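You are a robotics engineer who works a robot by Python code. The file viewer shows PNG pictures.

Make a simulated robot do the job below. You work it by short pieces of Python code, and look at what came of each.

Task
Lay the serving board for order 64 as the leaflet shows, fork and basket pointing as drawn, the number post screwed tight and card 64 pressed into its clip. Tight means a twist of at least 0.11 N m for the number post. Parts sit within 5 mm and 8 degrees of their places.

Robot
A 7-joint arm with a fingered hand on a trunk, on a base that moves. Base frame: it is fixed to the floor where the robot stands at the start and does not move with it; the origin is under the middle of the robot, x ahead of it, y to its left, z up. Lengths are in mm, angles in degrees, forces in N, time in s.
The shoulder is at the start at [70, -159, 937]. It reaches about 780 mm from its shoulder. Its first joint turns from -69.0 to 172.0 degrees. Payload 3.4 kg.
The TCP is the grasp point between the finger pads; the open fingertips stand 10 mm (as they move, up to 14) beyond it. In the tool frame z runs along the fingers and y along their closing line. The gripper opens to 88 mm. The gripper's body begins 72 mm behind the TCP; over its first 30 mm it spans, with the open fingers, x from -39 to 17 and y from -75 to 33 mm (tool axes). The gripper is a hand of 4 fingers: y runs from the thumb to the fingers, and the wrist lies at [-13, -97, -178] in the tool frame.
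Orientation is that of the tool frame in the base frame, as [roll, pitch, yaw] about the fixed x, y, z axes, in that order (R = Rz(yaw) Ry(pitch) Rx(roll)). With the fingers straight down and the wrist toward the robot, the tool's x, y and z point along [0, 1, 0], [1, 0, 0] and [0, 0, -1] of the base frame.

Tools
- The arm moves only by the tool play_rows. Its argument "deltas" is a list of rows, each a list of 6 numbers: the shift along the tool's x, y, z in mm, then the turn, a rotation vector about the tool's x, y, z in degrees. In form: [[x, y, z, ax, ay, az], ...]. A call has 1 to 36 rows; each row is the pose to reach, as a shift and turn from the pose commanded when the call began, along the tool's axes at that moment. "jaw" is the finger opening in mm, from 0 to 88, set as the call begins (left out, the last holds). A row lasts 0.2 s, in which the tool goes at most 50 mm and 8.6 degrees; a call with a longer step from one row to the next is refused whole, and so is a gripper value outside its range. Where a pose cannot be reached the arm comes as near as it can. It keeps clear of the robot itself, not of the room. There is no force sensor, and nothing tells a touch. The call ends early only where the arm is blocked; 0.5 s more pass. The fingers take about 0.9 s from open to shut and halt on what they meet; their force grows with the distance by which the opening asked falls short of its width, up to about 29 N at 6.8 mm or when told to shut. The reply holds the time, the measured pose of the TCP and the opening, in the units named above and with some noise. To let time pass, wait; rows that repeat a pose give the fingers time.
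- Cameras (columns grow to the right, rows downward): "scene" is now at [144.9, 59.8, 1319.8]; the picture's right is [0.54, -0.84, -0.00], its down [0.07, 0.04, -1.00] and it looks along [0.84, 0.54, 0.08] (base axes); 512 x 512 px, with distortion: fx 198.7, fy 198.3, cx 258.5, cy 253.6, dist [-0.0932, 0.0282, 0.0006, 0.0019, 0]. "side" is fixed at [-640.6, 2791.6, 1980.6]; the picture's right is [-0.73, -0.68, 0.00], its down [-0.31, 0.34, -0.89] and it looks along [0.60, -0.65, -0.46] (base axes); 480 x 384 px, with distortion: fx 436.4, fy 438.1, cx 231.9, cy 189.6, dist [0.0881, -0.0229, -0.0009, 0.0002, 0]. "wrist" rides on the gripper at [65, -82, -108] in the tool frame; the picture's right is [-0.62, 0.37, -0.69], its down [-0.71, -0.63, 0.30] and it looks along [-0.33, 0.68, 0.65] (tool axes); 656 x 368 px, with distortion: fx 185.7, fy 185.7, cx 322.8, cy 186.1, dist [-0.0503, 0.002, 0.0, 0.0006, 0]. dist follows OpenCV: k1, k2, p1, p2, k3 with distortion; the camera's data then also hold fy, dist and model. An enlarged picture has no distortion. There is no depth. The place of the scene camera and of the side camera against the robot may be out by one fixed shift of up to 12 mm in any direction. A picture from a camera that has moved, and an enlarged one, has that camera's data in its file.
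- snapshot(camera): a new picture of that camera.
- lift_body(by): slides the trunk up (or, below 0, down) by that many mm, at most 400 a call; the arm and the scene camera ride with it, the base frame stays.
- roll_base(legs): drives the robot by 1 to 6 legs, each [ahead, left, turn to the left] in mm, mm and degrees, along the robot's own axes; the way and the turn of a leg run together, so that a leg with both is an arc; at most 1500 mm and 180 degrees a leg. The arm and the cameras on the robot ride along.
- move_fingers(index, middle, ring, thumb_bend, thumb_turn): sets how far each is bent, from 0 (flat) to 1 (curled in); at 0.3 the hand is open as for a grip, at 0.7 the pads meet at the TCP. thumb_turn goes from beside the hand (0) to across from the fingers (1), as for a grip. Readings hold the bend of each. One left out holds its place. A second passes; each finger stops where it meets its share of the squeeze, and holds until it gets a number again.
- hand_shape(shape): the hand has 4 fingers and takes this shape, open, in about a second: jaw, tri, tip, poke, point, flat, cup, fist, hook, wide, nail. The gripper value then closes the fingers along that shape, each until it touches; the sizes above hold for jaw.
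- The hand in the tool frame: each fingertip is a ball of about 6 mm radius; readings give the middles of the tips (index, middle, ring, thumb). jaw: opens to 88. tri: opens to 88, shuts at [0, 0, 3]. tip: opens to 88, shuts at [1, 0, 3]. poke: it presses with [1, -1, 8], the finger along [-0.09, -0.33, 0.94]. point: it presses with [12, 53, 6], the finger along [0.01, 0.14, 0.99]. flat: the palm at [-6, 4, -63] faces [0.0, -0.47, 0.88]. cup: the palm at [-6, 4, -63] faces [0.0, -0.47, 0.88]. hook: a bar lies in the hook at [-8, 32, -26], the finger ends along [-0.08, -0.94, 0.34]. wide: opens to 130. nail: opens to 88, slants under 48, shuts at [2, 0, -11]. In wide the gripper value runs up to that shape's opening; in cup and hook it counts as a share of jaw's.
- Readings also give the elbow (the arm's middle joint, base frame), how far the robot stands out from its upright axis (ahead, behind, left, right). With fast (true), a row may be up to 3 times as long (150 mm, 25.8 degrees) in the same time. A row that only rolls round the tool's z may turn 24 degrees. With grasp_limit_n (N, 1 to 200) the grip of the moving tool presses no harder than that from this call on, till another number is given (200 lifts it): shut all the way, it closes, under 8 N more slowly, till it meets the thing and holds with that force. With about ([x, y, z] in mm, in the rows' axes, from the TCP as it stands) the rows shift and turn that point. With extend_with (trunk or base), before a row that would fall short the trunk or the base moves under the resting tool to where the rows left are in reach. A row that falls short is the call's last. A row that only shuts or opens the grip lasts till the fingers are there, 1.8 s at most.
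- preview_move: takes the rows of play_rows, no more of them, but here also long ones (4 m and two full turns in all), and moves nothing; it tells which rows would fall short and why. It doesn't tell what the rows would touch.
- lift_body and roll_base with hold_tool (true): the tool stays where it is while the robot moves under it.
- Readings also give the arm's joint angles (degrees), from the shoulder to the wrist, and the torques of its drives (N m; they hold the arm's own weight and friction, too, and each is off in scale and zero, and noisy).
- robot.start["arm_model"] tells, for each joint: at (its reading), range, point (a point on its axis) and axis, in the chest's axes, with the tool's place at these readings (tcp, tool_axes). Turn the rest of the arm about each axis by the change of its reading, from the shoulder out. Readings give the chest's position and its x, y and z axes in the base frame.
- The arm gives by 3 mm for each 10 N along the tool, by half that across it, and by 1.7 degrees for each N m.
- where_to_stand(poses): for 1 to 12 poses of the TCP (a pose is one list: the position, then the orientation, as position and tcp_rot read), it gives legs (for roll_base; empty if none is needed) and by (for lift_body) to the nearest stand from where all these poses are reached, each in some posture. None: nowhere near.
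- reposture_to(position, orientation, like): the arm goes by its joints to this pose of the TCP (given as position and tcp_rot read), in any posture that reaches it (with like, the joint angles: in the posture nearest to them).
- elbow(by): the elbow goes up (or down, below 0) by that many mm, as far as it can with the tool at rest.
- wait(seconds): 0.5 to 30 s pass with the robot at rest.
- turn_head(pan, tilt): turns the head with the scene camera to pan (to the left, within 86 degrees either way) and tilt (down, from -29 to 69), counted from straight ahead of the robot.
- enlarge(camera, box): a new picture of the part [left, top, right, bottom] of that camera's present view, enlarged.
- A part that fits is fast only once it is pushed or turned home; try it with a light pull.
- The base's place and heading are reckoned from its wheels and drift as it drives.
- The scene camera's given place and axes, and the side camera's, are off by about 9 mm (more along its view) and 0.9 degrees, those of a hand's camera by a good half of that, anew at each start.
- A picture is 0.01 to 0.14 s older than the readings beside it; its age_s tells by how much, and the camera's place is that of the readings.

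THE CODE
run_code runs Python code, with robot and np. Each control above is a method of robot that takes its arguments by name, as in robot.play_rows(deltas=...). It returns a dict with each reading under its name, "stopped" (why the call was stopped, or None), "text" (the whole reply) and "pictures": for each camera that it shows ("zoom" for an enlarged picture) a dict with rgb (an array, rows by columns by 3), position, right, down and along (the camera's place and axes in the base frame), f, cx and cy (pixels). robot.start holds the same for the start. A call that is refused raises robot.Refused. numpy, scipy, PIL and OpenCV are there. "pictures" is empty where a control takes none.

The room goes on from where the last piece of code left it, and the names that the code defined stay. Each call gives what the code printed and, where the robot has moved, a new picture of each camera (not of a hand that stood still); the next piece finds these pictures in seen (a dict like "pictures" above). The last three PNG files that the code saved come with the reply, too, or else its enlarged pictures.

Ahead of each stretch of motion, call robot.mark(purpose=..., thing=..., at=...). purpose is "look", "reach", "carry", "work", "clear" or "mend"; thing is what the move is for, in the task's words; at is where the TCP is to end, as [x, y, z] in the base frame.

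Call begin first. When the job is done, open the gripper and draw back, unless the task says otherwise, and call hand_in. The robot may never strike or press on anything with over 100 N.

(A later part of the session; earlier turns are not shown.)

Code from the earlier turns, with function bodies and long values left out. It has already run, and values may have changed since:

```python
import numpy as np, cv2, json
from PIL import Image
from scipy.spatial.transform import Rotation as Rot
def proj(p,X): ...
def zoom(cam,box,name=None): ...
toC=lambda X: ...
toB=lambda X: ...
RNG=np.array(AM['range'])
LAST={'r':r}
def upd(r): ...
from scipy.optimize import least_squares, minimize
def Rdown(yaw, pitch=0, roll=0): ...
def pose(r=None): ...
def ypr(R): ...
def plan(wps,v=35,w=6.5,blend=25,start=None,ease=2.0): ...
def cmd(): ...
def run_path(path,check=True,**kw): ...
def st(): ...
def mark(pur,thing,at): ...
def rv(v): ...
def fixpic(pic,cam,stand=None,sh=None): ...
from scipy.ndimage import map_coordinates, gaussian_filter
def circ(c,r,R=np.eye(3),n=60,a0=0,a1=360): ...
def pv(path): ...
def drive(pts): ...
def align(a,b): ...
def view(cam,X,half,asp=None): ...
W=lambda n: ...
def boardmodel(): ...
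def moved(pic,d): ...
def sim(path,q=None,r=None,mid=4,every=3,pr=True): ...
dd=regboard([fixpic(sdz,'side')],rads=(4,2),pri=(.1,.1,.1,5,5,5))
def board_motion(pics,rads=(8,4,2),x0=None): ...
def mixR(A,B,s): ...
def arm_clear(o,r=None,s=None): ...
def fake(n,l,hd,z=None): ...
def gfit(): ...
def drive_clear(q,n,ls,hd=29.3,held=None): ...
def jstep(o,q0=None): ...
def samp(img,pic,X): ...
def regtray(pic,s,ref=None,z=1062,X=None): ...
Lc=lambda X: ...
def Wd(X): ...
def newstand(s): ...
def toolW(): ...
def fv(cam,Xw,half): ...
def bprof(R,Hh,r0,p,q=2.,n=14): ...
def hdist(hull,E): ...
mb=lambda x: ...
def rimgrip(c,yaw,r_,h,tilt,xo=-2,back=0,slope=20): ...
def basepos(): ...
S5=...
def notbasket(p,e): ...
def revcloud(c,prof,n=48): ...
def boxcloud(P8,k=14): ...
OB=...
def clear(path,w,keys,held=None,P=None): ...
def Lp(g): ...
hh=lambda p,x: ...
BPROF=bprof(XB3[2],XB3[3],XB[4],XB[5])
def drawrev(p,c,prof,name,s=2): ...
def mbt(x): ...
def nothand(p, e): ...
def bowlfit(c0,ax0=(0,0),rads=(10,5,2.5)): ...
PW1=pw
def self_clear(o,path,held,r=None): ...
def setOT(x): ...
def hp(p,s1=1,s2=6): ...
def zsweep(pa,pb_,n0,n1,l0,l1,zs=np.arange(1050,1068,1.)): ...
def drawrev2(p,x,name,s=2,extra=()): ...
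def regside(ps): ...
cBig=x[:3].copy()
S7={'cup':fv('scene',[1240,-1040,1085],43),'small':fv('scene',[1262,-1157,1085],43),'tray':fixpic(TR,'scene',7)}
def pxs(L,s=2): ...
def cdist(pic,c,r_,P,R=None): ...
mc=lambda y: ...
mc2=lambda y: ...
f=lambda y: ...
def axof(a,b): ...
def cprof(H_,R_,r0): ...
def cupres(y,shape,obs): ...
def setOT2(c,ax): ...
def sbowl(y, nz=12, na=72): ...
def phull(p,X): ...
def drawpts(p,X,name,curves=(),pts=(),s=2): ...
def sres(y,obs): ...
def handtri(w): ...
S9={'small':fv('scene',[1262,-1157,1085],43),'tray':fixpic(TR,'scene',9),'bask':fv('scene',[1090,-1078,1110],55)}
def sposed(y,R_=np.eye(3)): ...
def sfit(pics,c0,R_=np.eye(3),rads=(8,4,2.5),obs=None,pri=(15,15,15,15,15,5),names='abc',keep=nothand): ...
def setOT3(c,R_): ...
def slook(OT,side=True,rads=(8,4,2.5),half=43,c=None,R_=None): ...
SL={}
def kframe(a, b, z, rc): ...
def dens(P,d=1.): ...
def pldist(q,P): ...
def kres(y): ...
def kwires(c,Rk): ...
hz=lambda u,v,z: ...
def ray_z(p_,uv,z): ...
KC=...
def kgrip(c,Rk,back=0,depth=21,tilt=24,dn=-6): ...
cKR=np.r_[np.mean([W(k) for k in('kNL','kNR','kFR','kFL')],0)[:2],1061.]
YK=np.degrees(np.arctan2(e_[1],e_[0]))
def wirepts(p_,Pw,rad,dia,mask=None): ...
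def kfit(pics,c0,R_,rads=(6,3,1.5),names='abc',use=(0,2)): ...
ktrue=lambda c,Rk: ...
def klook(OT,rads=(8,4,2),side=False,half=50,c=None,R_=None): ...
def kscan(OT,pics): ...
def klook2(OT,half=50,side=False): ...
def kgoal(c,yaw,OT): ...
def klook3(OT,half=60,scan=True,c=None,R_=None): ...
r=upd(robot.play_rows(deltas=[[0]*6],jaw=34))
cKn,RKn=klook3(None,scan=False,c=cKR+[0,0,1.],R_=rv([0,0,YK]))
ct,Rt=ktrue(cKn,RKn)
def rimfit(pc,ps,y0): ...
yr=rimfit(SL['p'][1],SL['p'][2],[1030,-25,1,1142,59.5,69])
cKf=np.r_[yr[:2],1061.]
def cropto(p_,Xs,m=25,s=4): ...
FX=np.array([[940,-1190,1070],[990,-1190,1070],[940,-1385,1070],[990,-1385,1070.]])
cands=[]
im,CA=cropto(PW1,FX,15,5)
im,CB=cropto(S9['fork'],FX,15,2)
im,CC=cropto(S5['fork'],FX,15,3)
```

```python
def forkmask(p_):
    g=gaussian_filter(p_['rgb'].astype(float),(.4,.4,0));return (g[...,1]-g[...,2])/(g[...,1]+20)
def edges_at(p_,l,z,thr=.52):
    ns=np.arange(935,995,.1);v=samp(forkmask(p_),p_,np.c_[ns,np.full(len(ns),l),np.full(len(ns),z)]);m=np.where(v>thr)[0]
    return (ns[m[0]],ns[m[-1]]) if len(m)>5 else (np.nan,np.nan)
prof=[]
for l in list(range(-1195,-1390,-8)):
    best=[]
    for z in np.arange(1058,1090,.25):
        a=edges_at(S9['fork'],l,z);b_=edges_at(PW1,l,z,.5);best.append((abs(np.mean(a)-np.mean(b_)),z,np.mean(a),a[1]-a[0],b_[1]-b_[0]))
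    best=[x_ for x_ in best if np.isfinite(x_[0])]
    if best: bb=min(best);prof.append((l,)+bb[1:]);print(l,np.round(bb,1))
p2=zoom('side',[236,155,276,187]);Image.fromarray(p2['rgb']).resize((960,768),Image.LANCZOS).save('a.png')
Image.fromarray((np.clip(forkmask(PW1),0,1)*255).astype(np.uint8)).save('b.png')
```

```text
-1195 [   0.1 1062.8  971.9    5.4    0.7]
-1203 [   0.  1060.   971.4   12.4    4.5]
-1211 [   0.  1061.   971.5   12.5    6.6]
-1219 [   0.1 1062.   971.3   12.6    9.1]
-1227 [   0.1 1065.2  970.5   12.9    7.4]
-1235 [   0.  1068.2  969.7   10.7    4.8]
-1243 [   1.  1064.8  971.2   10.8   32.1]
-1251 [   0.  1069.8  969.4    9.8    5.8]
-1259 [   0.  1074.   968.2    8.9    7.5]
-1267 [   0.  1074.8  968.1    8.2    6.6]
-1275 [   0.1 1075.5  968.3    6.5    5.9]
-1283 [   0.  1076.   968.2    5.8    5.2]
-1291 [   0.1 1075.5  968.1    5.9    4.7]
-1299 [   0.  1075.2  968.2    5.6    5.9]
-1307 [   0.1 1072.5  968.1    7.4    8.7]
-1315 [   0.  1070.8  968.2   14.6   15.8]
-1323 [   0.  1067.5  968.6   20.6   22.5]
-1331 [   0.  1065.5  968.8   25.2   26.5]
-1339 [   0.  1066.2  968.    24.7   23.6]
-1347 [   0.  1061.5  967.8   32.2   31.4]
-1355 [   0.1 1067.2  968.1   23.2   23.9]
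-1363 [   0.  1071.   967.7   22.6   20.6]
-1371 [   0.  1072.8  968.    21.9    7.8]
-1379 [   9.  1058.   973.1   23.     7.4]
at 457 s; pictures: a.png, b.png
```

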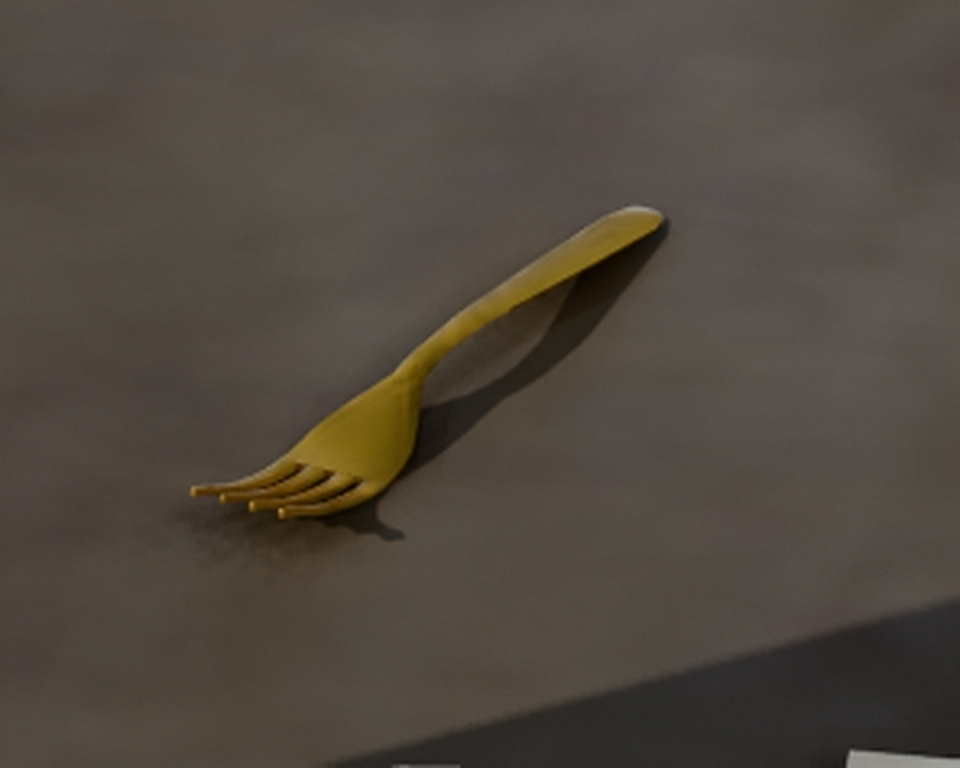

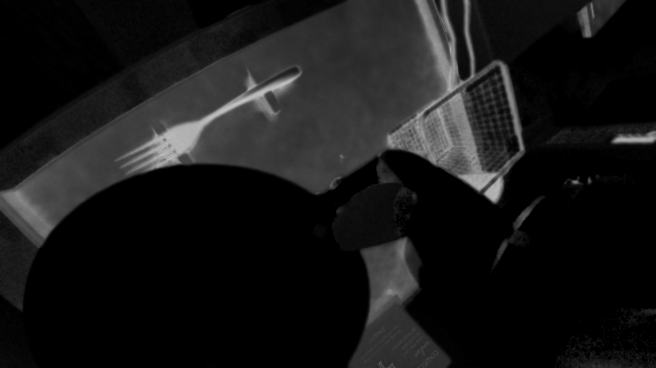

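```python
def drawhand(p_,pT,RT,P,name,s=2):
    im=np.array(Image.fromarray(p_['rgb']).resize((p_['rgb'].shape[1]*s,p_['rgb'].shape[0]*s),Image.LANCZOS))
    for x_,y_,z_,r_ in P:
        c=pT+RT@[x_,y_,z_];d=toB(c)-p_['position'];d=toC(p_['position']+d)-toC(p_['position']);d/=np.linalg.norm(d)
        q=(proj(p_,toB(circ(c,r_,align(np.array([0,0,1.]),d),40)))+.5)*s-.5
        cv2.polylines(im,[np.round(q*16).astype(np.int32)],True,(0,255,0),1,cv2.LINE_AA,4)
    Image.fromarray(im).save(name)
pT,RT=toolW();cH=pT+RT@[0,-40,-90]
pcH=fv('scene',cH,60);psH=moved(fixpic(view('side',Lc(cH),32),'side'),dd)
drawhand(pcH,pT,RT,handtri(34),'a.png');drawhand(psH,pT,RT,handtri(34),'b.png')
pl=moved(fixpic(view('side',Lc([1030,-520,1160]),36),'side'),dd);drawpts(pl,None,'c.png',pts=[OB['leaf'][39::40],OB['leaf'][-40:]])
```

```text
at 457 s; pictures: a.png, b.png, c.png
```

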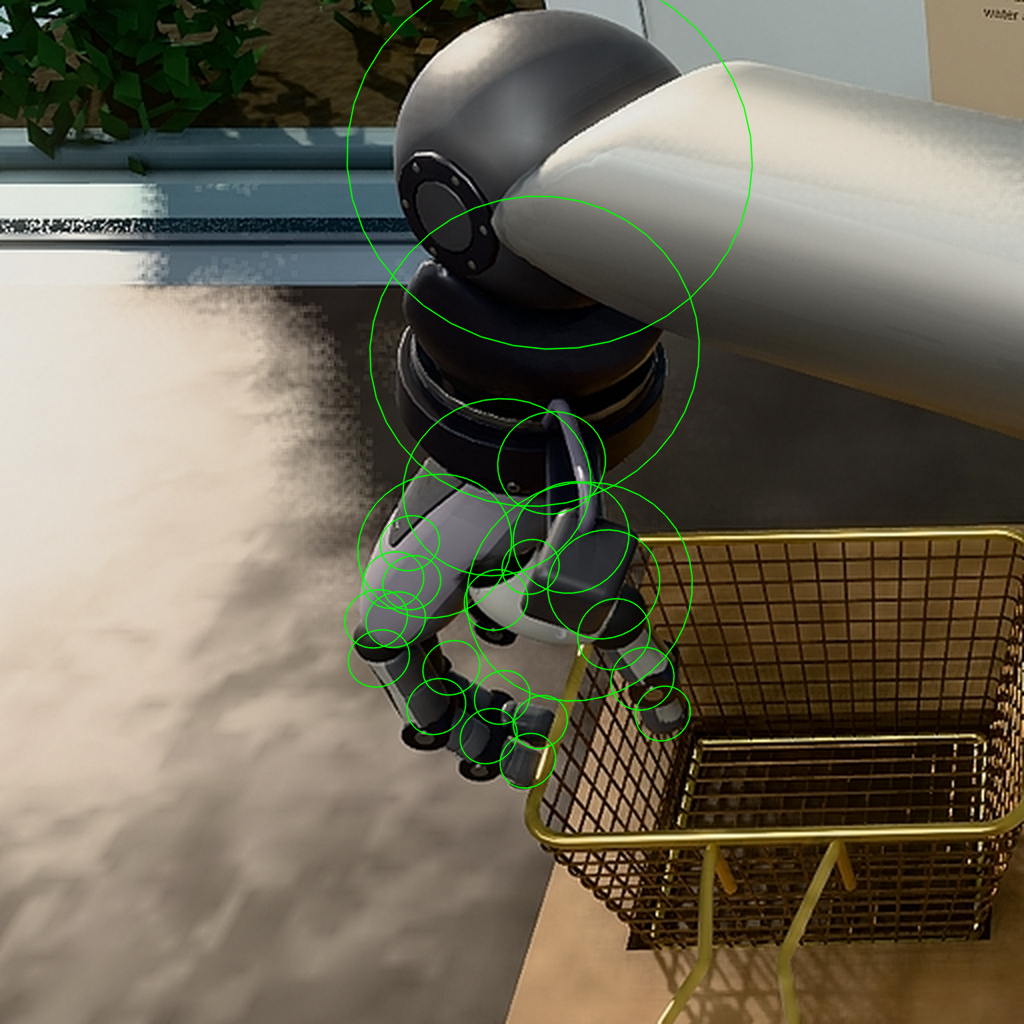

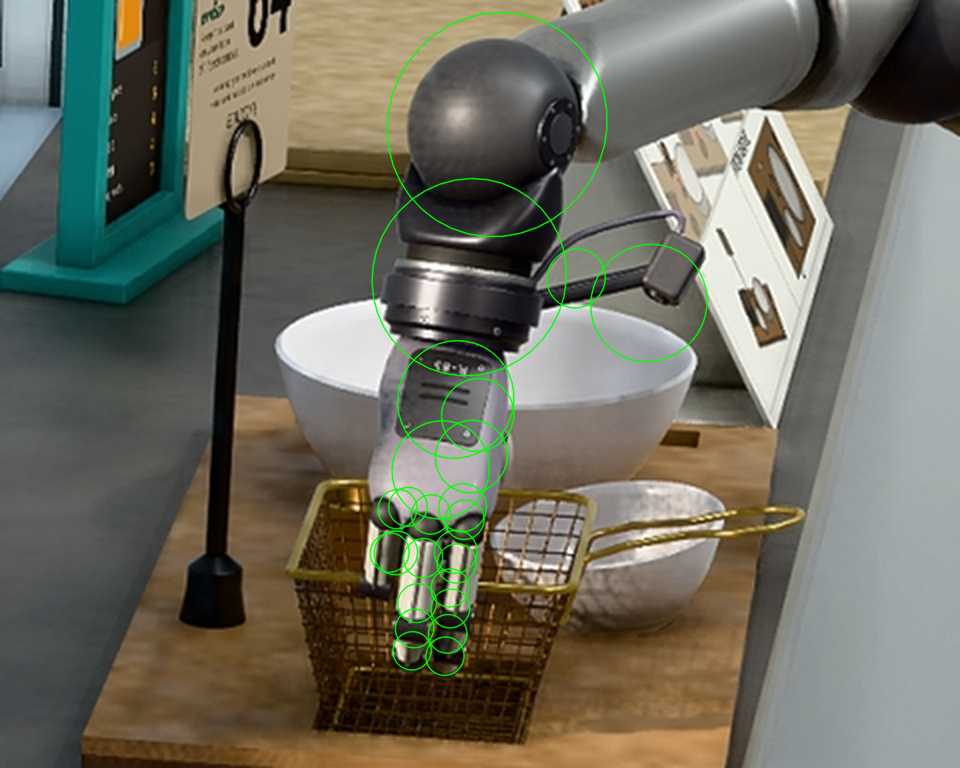

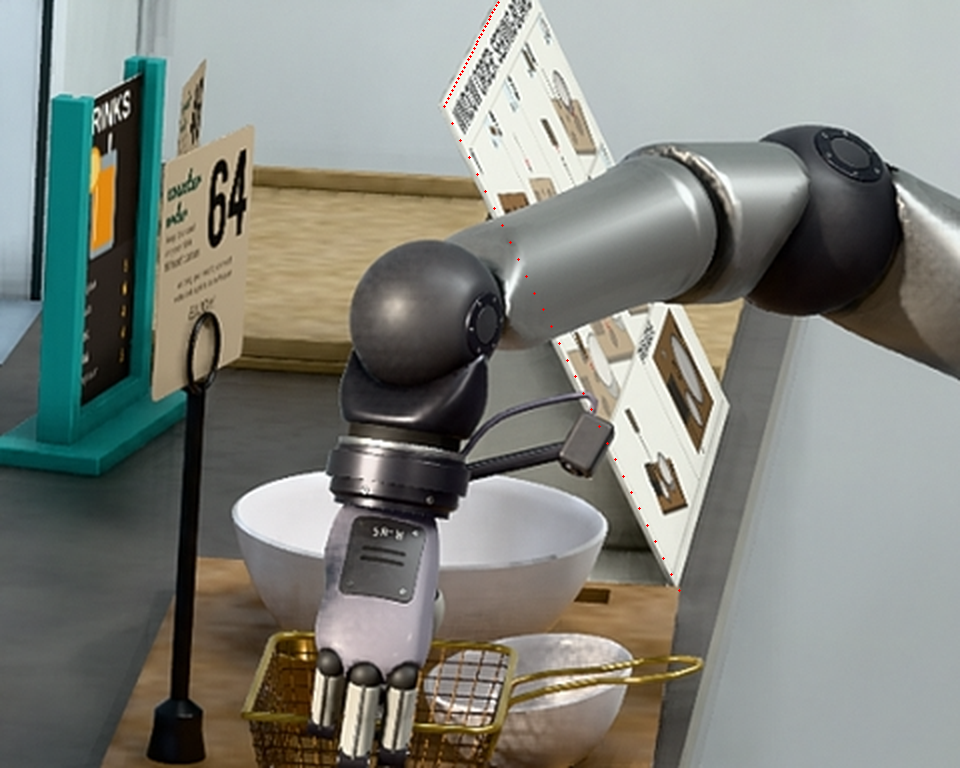

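```python
def hand2(w):
    y=w/2+6;k=(w-8)/26;P=[]
    for x_ in (7,-7):
        P+=[[x_,y,3,7],[x_,y+7,-9,8],[x_,y*.85+17,-26,9],[x_,35,-55,8.5],[x_,25,-70,9]]
    P+=[[-24,35,-55,8.5],[-24,25,-70,9],[-26,24,-33,9],[-22,5,-42,8],[-21,-5,-50,7]]
    P+=[[0,-y,3,7],[0,-y-5,-11,8],[1,-y*.7-17,-33,10],[1,-27-7*k,-53,14],[1,-27-5*k,-65,14],[0,-27,-80,13]]
    P+=[[-9,5,-78,20],[-9,-25,-92,23],[-13,-52,-117,33],[-13,-68,-138,33],[-13,-97,-178,37],[66,-88,-122,19],[40,-75,-120,8]]
    return np.array(P,float)
FS=np.array([0,3,11,27,43,59,75,91,107,115,123,131,139,147,163,179,188.]);FZ=np.array([1067.3,1067.6,1068.8,1070.5,1072.3,1073.6,1074.9,1076,1075.2,1073.2,1070.8,1068.2,1066.6,1066.2,1067.4,1072,1076])-1065;FW=np.array([4,9,12.4,12.6,10.9,9.8,8.0,6.0,5.8,7.4,15,21,25,24.8,23.4,22,21.5])
def fgrip(c,yaw,s,lean,tilt,roll=0,pitch=0):
    # c: handle end on the plane the fork lies on; yaw: direction of the tines
    Rf=rv([0,0,yaw]);Rh=rv([0,-lean,0])@Rdown(-90,-tilt);p=np.array([s,0,np.interp(s,FS,FZ)])-Rh@[0,0,2.8];return np.array(c)+Rf@p,Rf@Rh
e_=W('sFL')+W('sFR')-W('sNL')-W('sNR');YF=np.degrees(np.arctan2(e_[1],e_[0]));cSl=np.mean([W(k) for k in('sNL','sNR','sFR','sFL')],0);uF=np.array([np.cos(np.radians(YF)),np.sin(np.radians(YF)),0])
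cF1=np.r_[(cSl-94*uF)[:2],1061.];cF0=np.array([968.1,-1192.5,1065.]);print(YF,cSl,cF1)
OB['big']=revcloud(cBig,bprof(98.8,74.7,25.8,.0+0.62) if False else BPROF,180)
for s_,lean,tilt in [(70,7,12),(70,7,16),(70,7,20),(62,9,16),(62,9,12),(80,5,20)]:
    g=Lp(fgrip(cF1+[0,0,3],YF,s_,lean,tilt));print(s_,lean,tilt,ypr(g[1]).round());clear([g,(g[0]+[0,0,30],g[1]),(g[0]+[-40,0,30],g[1])],20,['big','leaf'],P=hand2(20))
q_now=np.array(LAST['r']['joint angles']);b=basepos()
def chain(qs,rr,pts):
    pp=plan(pts[1:],start=pts[0]);oo=sim(pp,q=qs,r=rr,pr=False);return pp,oo
trv=lambda t,yaw,dn=340,dl=-120,z=1290,tilt=10:(np.array([t[0]+dn,t[1]+dl,z]),Rdown(yaw,-tilt))
pp,o1=chain(q_now,LAST['r'],[cmd(),trv(b,130)]);print('travel',o1[-1][0].round(),round(o1[-1][1],1))
for tb in ([560,-1045],[520,-1045],[520,-980]):
    t=Lc(np.r_[tb,0]);rr=fake(t[0],t[1],29.3);g=Lp(fgrip(cF0,-90,68,8,3))
    pp,o2=chain(o1[-1][0],rr,[trv(t,130),(g[0]+[0,0,60],g[1]),g]);print('pick',tb,o2[-1][0].round(),round(max(a[1] for a in o2),1),o2[-1][2].round(),o2[-1][3].round())
    for tp in ([560,-560],[560,-640],[560,-720],[620,-700]):
        t2=Lc(np.r_[tp,0]);r2=fake(t2[0],t2[1],29.3);g2=Lp(fgrip(cF1+[0,0,3],YF,68,7,16))
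        up=(g[0]+[-60,60,150]+np.r_[t2[:2]-t[:2],0],g[1]);_,o3=chain(o2[-1][0],rr,[g,(g[0]+[-60,60,150],g[1])])
        mid=(g2[0]+[-130,0,110],mixR(g[1],g2[1],.9))
        pp,o4=chain(o3[-1][0],r2,[up,mid,(g2[0]+[-30,0,40],g2[1]),g2]);print('   place',tp,o4[-1][0].round(),round(max(a[1] for a in o3+o4),1),'q7min',round(min(a[0][6] for a in o4)),'leaf',min(arm_clear(o4,r2)),o4[-1][2].round(),o4[-1][3].round())
```

```text
1.4452649391539942 [1048.3 -453.1 1069. ] [ 954.3 -455.4 1061. ]
70 7 12 [-87.  12.   7.]
big [3, 3, 18]
leaf [34, 26, 18]
70 7 16 [-86.  16.   7.]
big [6, 6, 21]
leaf [32, 23, 16]
70 7 20 [-86.  20.   7.]
big [10, 9, 23]
leaf [30, 20, 13]
62 9 16 [-86.  16.   9.]
big [10, 9, 26]
leaf [26, 20, 15]
62 9 12 [-87.  12.   9.]
big [6, 6, 23]
leaf [29, 22, 19]
80 5 20 [-87.  20.   5.]
big [8, 7, 18]
leaf [38, 26, 12]
travel [ 132.   50.   87.   98.  -30. -106.  -67.] 0.0
pick [560, -1045] [ 129.   43.   45.   97.  -48. -103. -140.] 0.0 [  801. -1345.  1335.] [ 1037. -1189.  1256.]
   place [560, -560] [ 109.    3.   80.   97.  -86.  -99. -168.] 59.8 q7min -168 leaf 59 [ 883. -672. 1301.] [ 909. -383. 1255.]
   place [560, -640] [ 104.  -10.   85.   80.  -89. -102. -170.] 60.2 q7min -170 leaf 55 [ 878. -688. 1277.] [ 909. -396. 1258.]
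   place [560, -720] [ 106.  -16.   89.   72.  -80. -101. -164.] 106.0 q7min -164 leaf 65 [ 867. -740. 1284.] [ 903. -448. 1290.]
   place [620, -700] [ 105.  -17.   87.   81.  -85. -100. -164.] 59.7 q7min -165 leaf 15 [ 925. -715. 1281.] [ 918. -422. 1262.]
pick [520, -1045] [ 126.   34.   41.   84.  -45. -103. -147.] 0.0 [  784. -1313.  1339.] [ 1037. -1189.  1256.]
   place [560, -560] [ 109.    3.   80.   96.  -85.  -99. -168.] 57.8 q7min -168 leaf 49 [ 883. -672. 1300.] [ 910. -383. 1255.]
   place [560, -640] [ 107.  -10.   82.   81.  -86.  -99. -169.] 62.6 q7min -169 leaf 49 [ 875. -688. 1290.] [ 907. -398. 1256.]
   place [560, -720] [ 106.  -17.   89.   71.  -80. -101. -165.] 103.4 q7min -165 leaf 49 [ 865. -737. 1284.] [ 904. -446. 1290.]
   place [620, -700] [ 105.  -17.   87.   79.  -85. -101. -166.] 55.5 q7min -166 leaf 10 [ 926. -714. 1278.] [ 922. -421. 1264.]
pick [520, -980] [ 130.   38.   32.   82.  -48. -104. -157.] 0.0 [  768. -1266.  1343.] [ 1037. -1189.  1256.]
   place [560, -560] [ 105.    3.   83.   95.  -88. -103. -169.] 56.3 q7min -169 leaf 49 [ 887. -672. 1285.] [ 913. -381. 1257.]
   place [560, -640] [ 109.  -10.   80.   82.  -84.  -97. -169.] 62.7 q7min -169 leaf 49 [ 873. -688. 1295.] [ 906. -399. 1256.]
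   place [560, -720] [ 106.  -21.   89.   65.  -80. -103. -167.] 94.8 q7min -167 leaf 48 [ 857. -718. 1281.] [ 905. -428. 1288.]
   place [620, -700] [ 106.  -16.   86.   81.  -84.  -99. -164.] 60.0 q7min -166 leaf 11 [ 926. -719. 1283.] [ 919. -426. 1263.]
at 457 s; pictures: none, as the robot has not moved
```

```python
def yawpath(p0_,p1_,y0_,y1_,t0_,t1_,n=6): return [(np.array(p0_)+(np.array(p1_)-p0_)*a,Rdown(y0_+(y1_-y0_)*a,-(t0_+(t1_-t0_)*a))) for a in np.linspace(0,1,n+1)[1:]]
pa,Ra=cmd()
for YT,dn,dl,zt in ((-60,330,-230,1250),(-90,330,-230,1250)):
  T0_=trv(b,YT,dn,dl,zt,0)
  wps=[(pa+[0,12,52],Ra)]+yawpath(pa+[-10,5,75],T0_[0],88,YT,20,0)
  pp=plan(wps,v=34,w=8.3,start=cmd(),blend=15);o1=sim(pp,pr=False);print('travel',YT,len(pp),o1[-1][0].round(),round(max(a[1] for a in o1),1),jstep(o1),'min|q6|',round(min(abs(a[0][5]) for a in o1)))
  for tb in ([580,-720],[580,-790],[620,-790],[540,-790]):
    t=Lc(np.r_[tb,0]);rr=fake(t[0],t[1],29.3);g=Lp(fgrip(cF0,-90,65,9,3));s0=trv(t,YT,dn,dl,zt,0)
    pp2=plan(yawpath(s0[0],g[0]+[0,0,70],YT,-180,0,3)[:-1]+[(g[0]+[0,0,60],g[1]),g],w=8.3,start=s0);o2=sim(pp2,q=o1[-1][0],r=rr,pr=False)
    print('  pick',tb,len(pp2),o2[-1][0].round(),round(max(a[1] for a in o2),1),jstep(o2,list(o1[-1][0])),'leaf',min(arm_clear(o2,rr)),o2[-1][2].round(),o2[-1][3].round())
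for tp in ([560,-200],[560,-280],[560,-360],[520,-280]):
    t2=Lc(np.r_[tp,0]);r2=fake(t2[0],t2[1],29.3);g2=Lp(fgrip(cF1+[0,0,8],YF,65,7,16));s0=trv(t2,-90,300,-230,1250,10)
    pp4=plan([(g2[0]+[-60,0,70],g2[1]),g2],start=s0);o4=sim(pp4,q=o1[-1][0],r=r2,pr=False);print('place',tp,o4[-1][0].round(),round(max(a[1] for a in o4),1),'leaf',min(arm_clear(o4,r2)),o4[-1][2].round(),o4[-1][3].round())
```

```text
travel -60 22 [ 162.   61.   59.  129.  -78. -112.  111.] 24.7 9.9 min|q6| 65
  pick [580, -720] 19 [136.  41. -12.  59. -43. -94. 156.] 55.1 8.1 leaf 28 [  801. -1033.  1344.] [ 1037. -1183.  1255.]
  pick [580, -790] 19 [142.  30. -18.  77. -34. -87. 163.] 48.5 5.9 leaf 53 [  804. -1062.  1386.] [ 1037. -1183.  1255.]
  pick [620, -790] 19 [149.  28. -25.  88. -34. -81. 163.] 57.1 12.5 leaf 25 [  822. -1056.  1409.] [ 1037. -1183.  1255.]
  pick [540, -790] 19 [133.  29. -14.  63. -31. -92. 161.] 41.9 7.2 leaf 87 [  793. -1056.  1358.] [ 1037. -1183.  1255.]
travel -90 26 [ 164.   45.   46.  120.  -65. -113.  138.] 34.5 9.8 min|q6| 65
  pick [580, -720] 15 [135.  39. -15.  59. -40. -93. 155.] 44.8 9.8 leaf 29 [  805. -1027.  1346.] [ 1037. -1183.  1255.]
  pick [580, -790] 15 [142.  28. -20.  77. -32. -86. 162.] 41.8 7.2 leaf 53 [  807. -1057.  1387.] [ 1037. -1183.  1255.]
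  pick [620, -790] 15 [149.  27. -26.  88. -33. -81. 162.] 45.7 11.5 leaf 25 [  823. -1054.  1410.] [ 1037. -1183.  1255.]
  pick [540, -790] 15 [132.  28. -15.  63. -29. -92. 160.] 40.7 8.5 leaf 84 [  795. -1053.  1358.] [ 1037. -1183.  1255.]
place [560, -200] [141.  59.  42. 115. -90. -88. 135.] 48.5 leaf 78 [ 733. -557. 1323.] [ 962. -378. 1275.]
place [560, -280] [138.  45.  45. 116. -81. -84. 147.] 46.0 leaf 73 [ 774. -588. 1359.] [ 962. -378. 1275.]
place [560, -360] [138.  28.  46. 112. -71. -78. 154.] 46.6 leaf 71 [ 803. -597. 1391.] [ 962. -378. 1275.]
place [520, -280] [134.  39.  44. 105. -80. -82. 142.] 46.4 leaf 77 [ 754. -567. 1360.] [ 962. -378. 1275.]
at 457 s; pictures: none, as the robot has not moved
```

```python
def show(o,tag=''):
    Q=np.array([a[0] for a in o]);print(tag,'n',len(o),'end',Q[-1].round(),'err',[round(a[1]) for a in o] if max(a[1] for a in o)>1 else 0,'margin',np.minimum(Q-RNG[:,0],RNG[:,1]-Q).min(0).round())
for YT,dn,dl,zt,tl_ in ((-70,370,-180,1200,10),(-70,370,-130,1190,20),(-90,370,-170,1190,20)):
  T0_=trv(b,YT,dn,dl,zt,tl_)
  wps=[(pa+[0,12,52],Ra)]+yawpath(pa+[-10,5,75],T0_[0],88,YT,20,tl_)
  pp=plan(wps,v=34,w=8.3,start=cmd(),blend=15);o1=sim(pp,pr=False);show(o1,'travel')
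  for tb in ([540,-790],[540,-840]):
    t=Lc(np.r_[tb,0]);rr=fake(t[0],t[1],29.3);g=Lp(fgrip(cF0,-90,65,9,3));s0=trv(t,YT,dn,dl,zt,tl_)
    pp2=plan(yawpath(s0[0],g[0]+[0,0,70],YT,-180,tl_,3)[:-1]+[(g[0]+[0,0,55],g[1]),g],w=8.3,start=s0);o2=sim(pp2,q=o1[-1][0],r=rr,pr=False);show(o2,'  pick %s'%tb);print('     leaf',min(arm_clear(o2,rr)))
  for tp in ([540,-230],[540,-300]):
    t2=Lc(np.r_[tp,0]);r2=fake(t2[0],t2[1],29.3);g2=Lp(fgrip(cF1+[0,0,8],YF,65,7,16));s0=trv(t2,YT,dn,dl,zt,tl_)
    pp4=plan([(g2[0]+[-60,0,70],g2[1]),g2],start=s0);o4=sim(pp4,q=o1[-1][0],r=r2,pr=False);show(o4,'  place %s'%tp)
```

```text
travel n 24 end [ 160.   48.   49.  123.  -68. -101.  125.] err 0 margin [10. 16. 70. 21. 96. 14. 47.]
  pick [540, -790] n 18 end [133.  31. -10.  63. -35. -94. 163.] err 0 margin [10. 54. 98. 20. 93.  5.  8.]
     leaf 88
  pick [540, -840] n 18 end [136.  20. -17.  73. -23. -88. 164.] err 0 margin [10. 43. 98. 20. 95.  6.  4.]
     leaf 105
  place [540, -230] n 8 end [138.  50.  41. 111. -85. -84. 138.] err 0 margin [10. 73. 98. 20. 79. 13. 34.]
  place [540, -300] n 8 end [137.  37.  43. 110. -77. -81. 146.] err 0 margin [11. 60. 98. 20. 87. 13. 25.]
travel n 24 end [159.  43.  49. 120. -58. -92. 126.] err 0 margin [ 11.  15.  70.  24. 106.  23.  46.]
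  pick [540, -790] n 18 end [133.  32.  -9.  63. -35. -94. 163.] err 0 margin [ 9. 55. 99. 23. 98.  8.  8.]
     leaf 89
  pick [540, -840] n 18 end [135.  19. -18.  73. -22. -88. 163.] err 0 margin [ 10.  42.  98.  23. 101.  10.   6.]
     leaf 104
  place [540, -230] n 8 end [140.  49.  39. 111. -84. -82. 138.] err 0 margin [11. 69. 99. 22. 80. 21. 34.]
  place [540, -300] n 8 end [139.  36.  41. 110. -76. -78. 146.] err 0 margin [12. 59. 98. 22. 88. 22. 26.]
travel n 26 end [161.  47.  43. 119. -58. -97. 140.] err 0 margin [  8.  16.  70.  25. 106.  18.  32.]
  pick [540, -790] n 15 end [133.  32.  -9.  63. -36. -94. 163.] err 0 margin [  7.  55. 104.  24. 101.   8.   8.]
     leaf 96
  pick [540, -840] n 15 end [136.  20. -18.  73. -22. -88. 163.] err 0 margin [  8.  43. 104.  24. 103.  10.   6.]
     leaf 113
  place [540, -230] n 8 end [140.  49.  39. 111. -83. -82. 138.] err 0 margin [  9.  72. 104.  23.  81.  17.  31.]
  place [540, -300] n 7 end [139.  35.  40. 110. -75. -78. 146.] err 0 margin [  9.  58. 103.  24.  89.  18.  26.]
at 457 s; pictures: none, as the robot has not moved
```

```python
YT,dn,dl,zt,tl_=-75,365,-150,1205,18
b=basepos();T0_=trv(b,YT,dn,dl,zt,tl_)
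wps=[(pa+[0,11,50],Ra)]+yawpath(pa+[-12,5,88],T0_[0],88,YT,20,tl_)
path=plan(wps,v=30,w=8.2,start=cmd(),blend=12,ease=2.5);o1=sim(path,pr=False);show(o1,'travel');t=pv(path);print(t)
clear([cmd()]+path,34,['bask','small','big','card'],P=hand2(34))
bw=Wd(np.r_[b[:2],0]);tb=np.array([540,-780]);res=[]
for t_ in np.linspace(0,1,12):
    c=Lc(np.r_[bw[:2]+(tb-bw[:2])*t_,0]);res.append(drive_clear(o1[-1][0],c[0],[c[1]],29.3)[0].tolist())
print(res)
steps=[np.degrees(Rot.from_matrix(b_[1]@a_[1].T).magnitude()) for a_,b_ in zip([cmd()]+path[:-1],path)];print(np.round(steps,1))
```

```text
travel n 25 end [160.  46.  50. 120. -59. -98. 129.] err 0 margin [ 10.  15.  70.  24. 105.  17.  43.]
every row is in reach
bask [16, 16, 16, 27, 28, 35, 48, 58, 56, 55, 54, 53, 51, 50, 53, 61, 74, 88, 105, 122, 139, 150, 162, 174, 181, 184]
small [137, 140, 149, 162, 154, 146, 141, 137, 128, 121, 114, 104, 96, 92, 91, 91, 89, 83, 79, 79, 80, 86, 95, 105, 109, 110]
big [237, 238, 243, 250, 239, 228, 218, 209, 198, 188, 179, 164, 147, 132, 119, 105, 93, 83, 75, 69, 65, 61, 59, 58, 59, 59]
card [116, 116, 118, 121, 121, 123, 125, 127, 122, 116, 113, 111, 110, 111, 112, 119, 122, 130, 141, 156, 171, 164, 159, 158, 159, 159]
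[[286, 215], [252, 160], [217, 109], [184, 72], [161, 56], [154, 55], [153, 54], [152, 53], [151, 53], [150, 52], [150, 51], [149, 51]]
[0.  0.  0.8 7.4 8.  8.  8.  8.  8.  8.  8.  8.  8.  8.  8.  8.  8.  8.
 8.  8.  8.  8.  7.6 4.7 1.5]
at 457 s; pictures: scene, wrist, side
```

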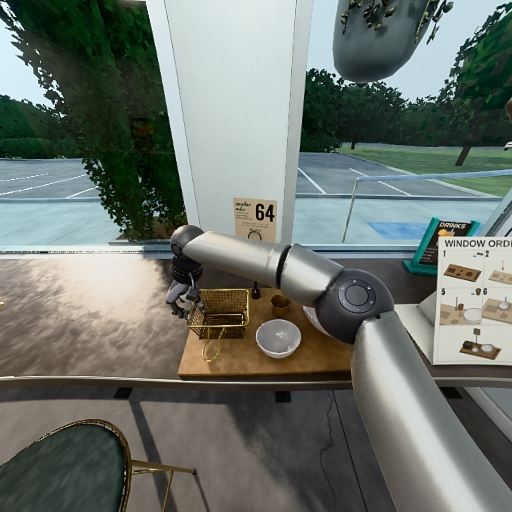

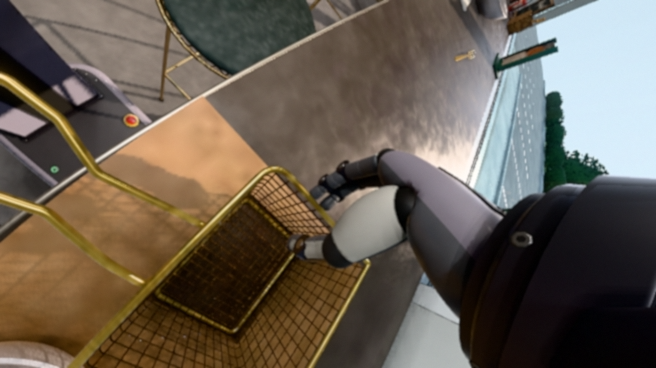

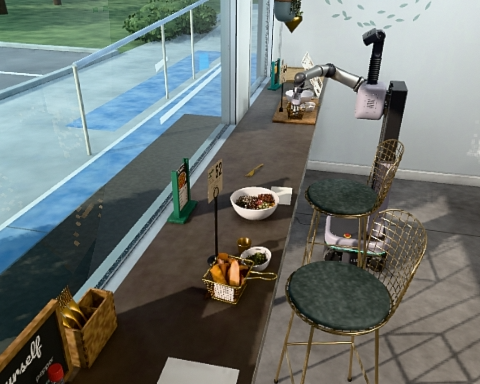

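```python
mark('clear','basket',T0_[0])
r=run_path(path,grasp_limit_n=200);st();print(r['stands out'])
pc=fv('scene',cKf+[-20,0,50],60);ps=moved(fixpic(view('side',Lc(cKf+[-20,0,40]),28),'side'),dd);yr=rimfit(pc,ps,yr)
res=[]
for t_ in np.linspace(0,1,12):
    c=Lc(np.r_[bw[:2]+(tb-bw[:2])*t_,0]);res.append(drive_clear(r['joint angles'],c[0],[c[1]],29.3)[0].tolist())
print(np.min(res,0))
t=Lc(np.r_[tb,0]);rr=fake(t[0],t[1],29.3);g=Lp(fgrip(cF0,-90,65,9,3));s0=trv(t,YT,dn,dl,zt,tl_)
pp2=plan(yawpath(s0[0],g[0]+[0,0,70],YT,-180,tl_,3)[:-1]+[(g[0]+[0,0,55],g[1]),g],w=8.2,start=s0);o2=sim(pp2,q=r['joint angles'],r=rr,pr=False);show(o2,'pick');print(arm_clear(o2,rr));clear(pp2,30,['leaf'],P=hand2(30))
```

```text
t 463.6 TCP [ 879.6 -238.3 1205.6] ypr [-75.2  18.    0. ] w 34.6 q [160.4, 45.2, 49.6, 119.6, -58.2, -98.2, 129.9] elbow [ 675.8 -435.1 1405.6] base [515.9 -91.1] 28.6 trunk 6.0
[434.0, 250.0, 263.0, 417.0]
board moved [-0.3, -0.46, -0.11, -0.01] med 0.35 114
board moved [-0.32, 0.24, -0.02, 0.01] med 0.49 211
[1030.   -25.4    1.6 1141.3   59.4   69.2] offset [-1.6 -1.3] [98, 85] 0.16129307069844973
[150  53]
pick n 17 end [133.  34.  -8.  61. -37. -95. 162.] err 0 margin [ 8. 57. 98. 23. 98.  5.  9.]
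[150, 142, 130, 117, 105, 96, 92, 95, 105, 122, 146, 172, 187, 195, 193, 188, 184]
leaf [62, 63, 66, 54, 56, 73, 101, 109, 118, 135, 159, 184, 202, 220, 229, 229, 229]
at 464 s; pictures: scene, wrist, side, a.png, b.png
```

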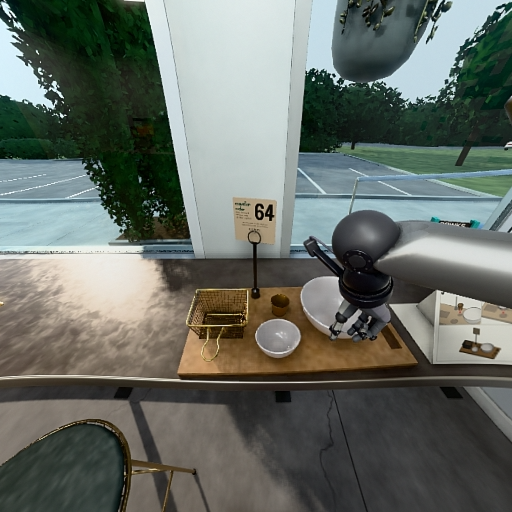

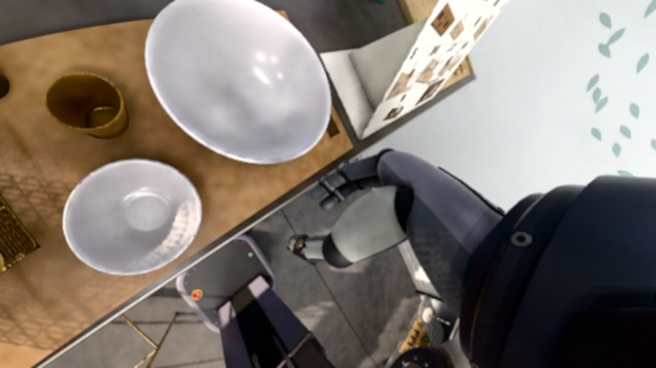

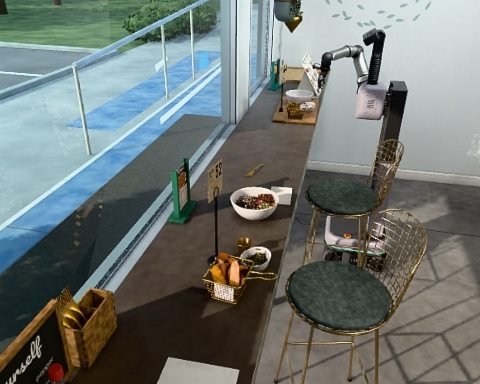

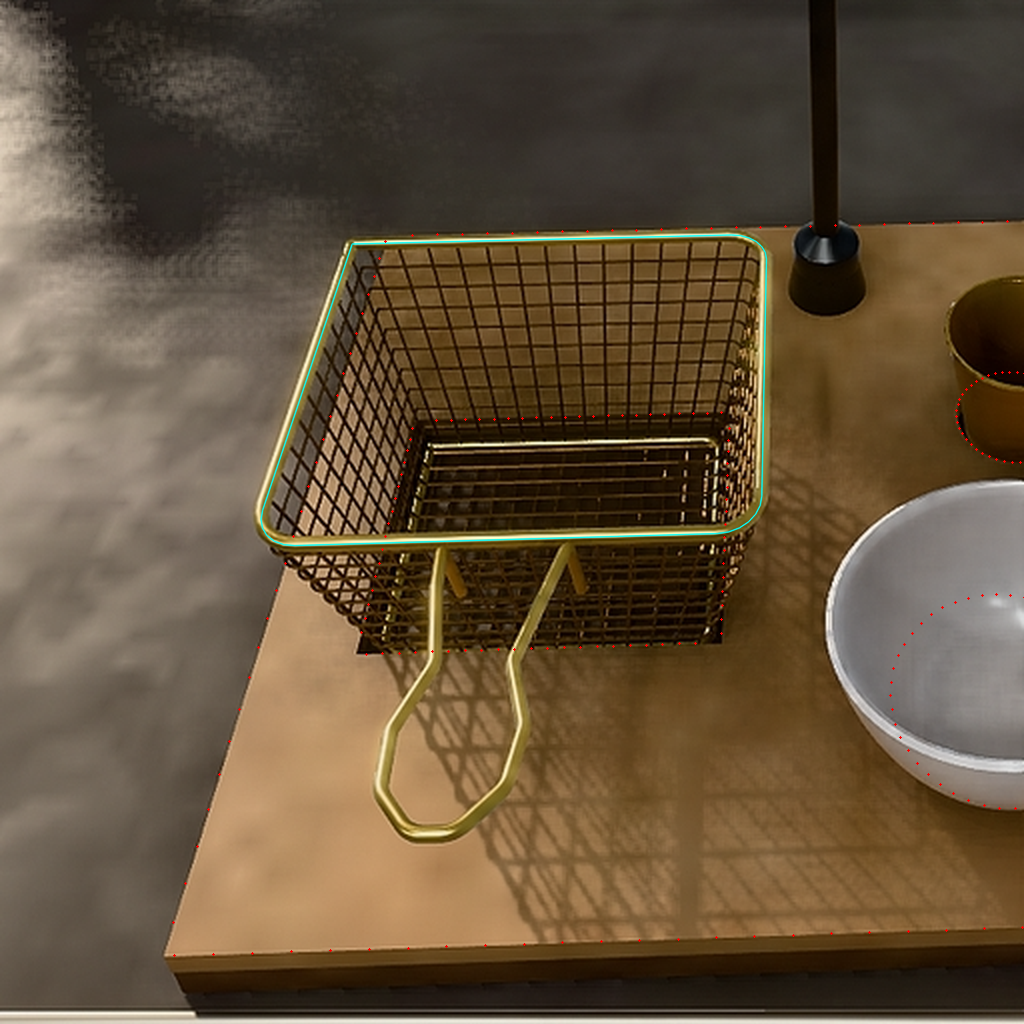

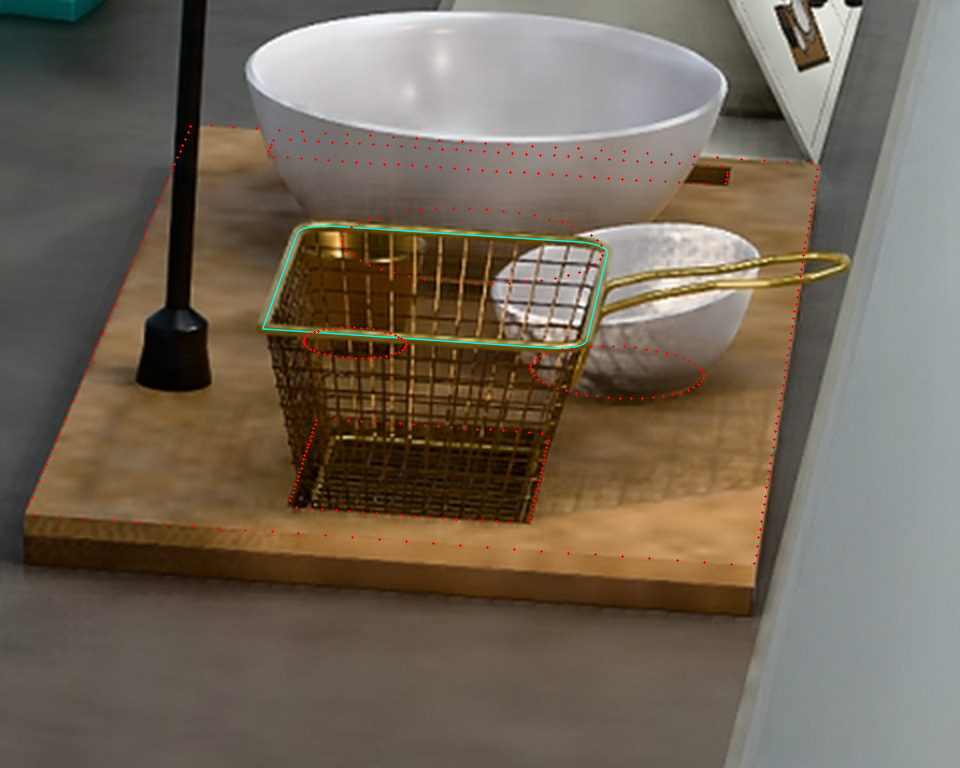

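```python
tb=np.array([535,-785]);tl=Lc(np.r_[tb,0])
mark('reach','fork',pose()[0]+np.r_[tl[:2]-basepos()[:2],0])
r=drive([(tl[0],tl[1],28.8)]);print(r['stopped']);newstand(13)
TR=zoom('scene',[320,240,511,410]);S13={'tray':fixpic(TR,'scene',13)}
def forkpts(c,Rf):
    s=np.linspace(0,188,95);z=np.interp(s,FS,FZ);w=np.interp(s,FS,FW)/2
    return np.vstack([np.c_[s,w,z],np.c_[s,-w,z][::-1],[[0,w[0],z[0]]]])@Rf.T+c
RF0=rv([0,0,-90]);drawpts(S13['tray'],None,'a.png',curves=[forkpts(cF0,RF0)],pts=[OB['leaf'][::40],OB['leaf'][:40]])
```

```text
t 467.4 TCP [ 888.9 -915.4 1204.8] ypr [-75.1  17.9  -0.1] w 34.6 q [160.3, 45.1, 49.7, 119.6, -58.2, -98.1, 130.0] elbow [  685.7 -1110.5  1405. ] base [ 524.1 -766.4] 29.3 trunk 6.0
[434.0, 251.0, 257.0, 416.0]
None
at 467 s; pictures: scene, wrist, side, a.png
```

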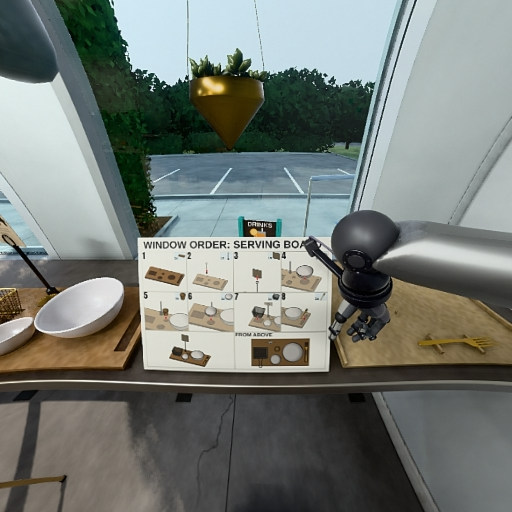

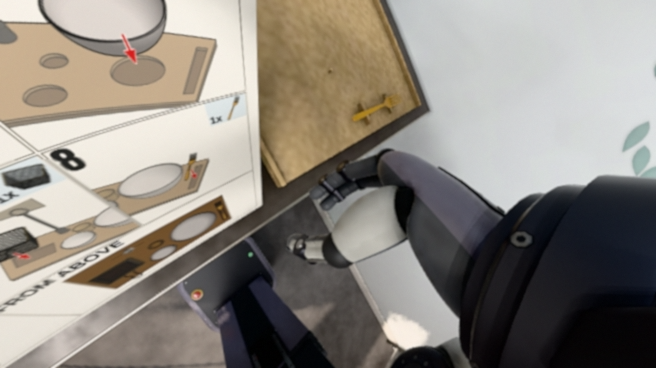

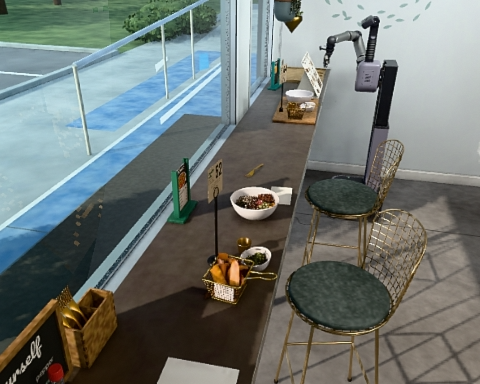

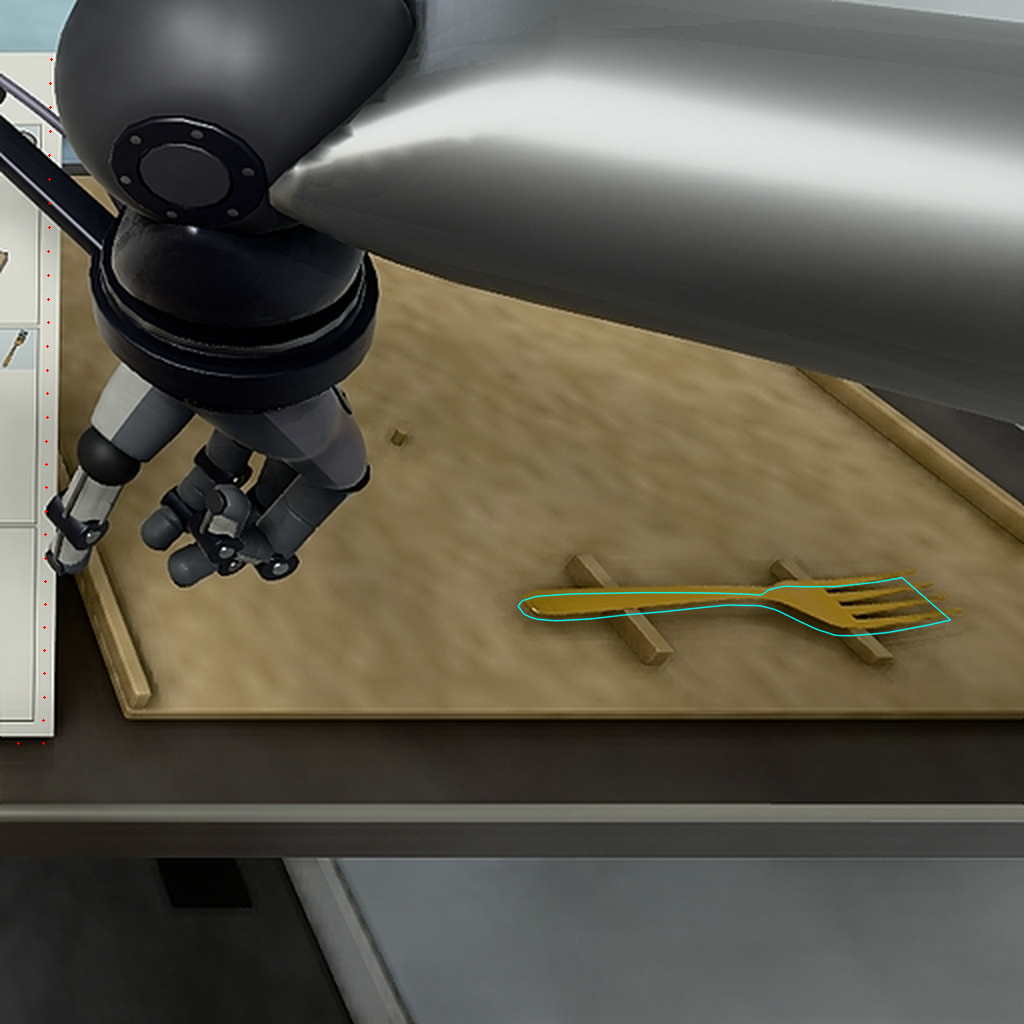

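```python
N_,L_=np.meshgrid(np.arange(922,1085,2.),np.arange(-1400,-1130,2.));Xf=np.c_[N_.ravel(),L_.ravel(),np.full(N_.size,1057.5)]
Xf=Xf[~((Xf[:,0]>938)&(Xf[:,0]<1005)&(Xf[:,1]<-1185))]
regtray(TR,13,ref=S7['tray'],z=1057.5,X=Xf)
S13['fork']=fv('scene',cF0+[0,-94,5],43);drawpts(S13['fork'],None,'a.png',curves=[forkpts(cF0,RF0)])
drawpts(S9['fork'],None,'b.png',curves=[forkpts(cF0,RF0)])
g=Lp(fgrip(cF0,-90,65,9,3));pa,Ra=cmd();gq=(g[0]+[0,0,42],g[1])
path=plan(yawpath(pa+[-8,0,0],g[0]+[0,0,70],YT,-180,tl_,3)[:-1]+[gq],w=8.0,start=cmd(),ease=2.5);full=path+plan([g],v=14,start=gq)
o2=sim(full,pr=False);show(o2,'pick');print(arm_clear(o2),pv(full));clear(full,30,['leaf'],P=hand2(30))
```

```text
stand 13 SC [27.13, -13.34, -0.21] ncc 0.72 last [-0.39, 0.06, 0.15]
pick n 22 end [131.  25. -18.  63. -24. -91. 158.] err 0 margin [ 9. 48. 97. 24. 99.  6.  9.]
[150, 146, 138, 128, 116, 107, 100, 98, 101, 111, 126, 147, 170, 186, 194, 196, 194, 192, 188, 183, 179, 175] every row is in reach
leaf [63, 66, 73, 64, 60, 69, 89, 112, 115, 124, 140, 160, 183, 199, 214, 225, 229, 229, 229, 229, 229, 229]
at 467 s; pictures: scene, wrist, side, a.png, b.png
```

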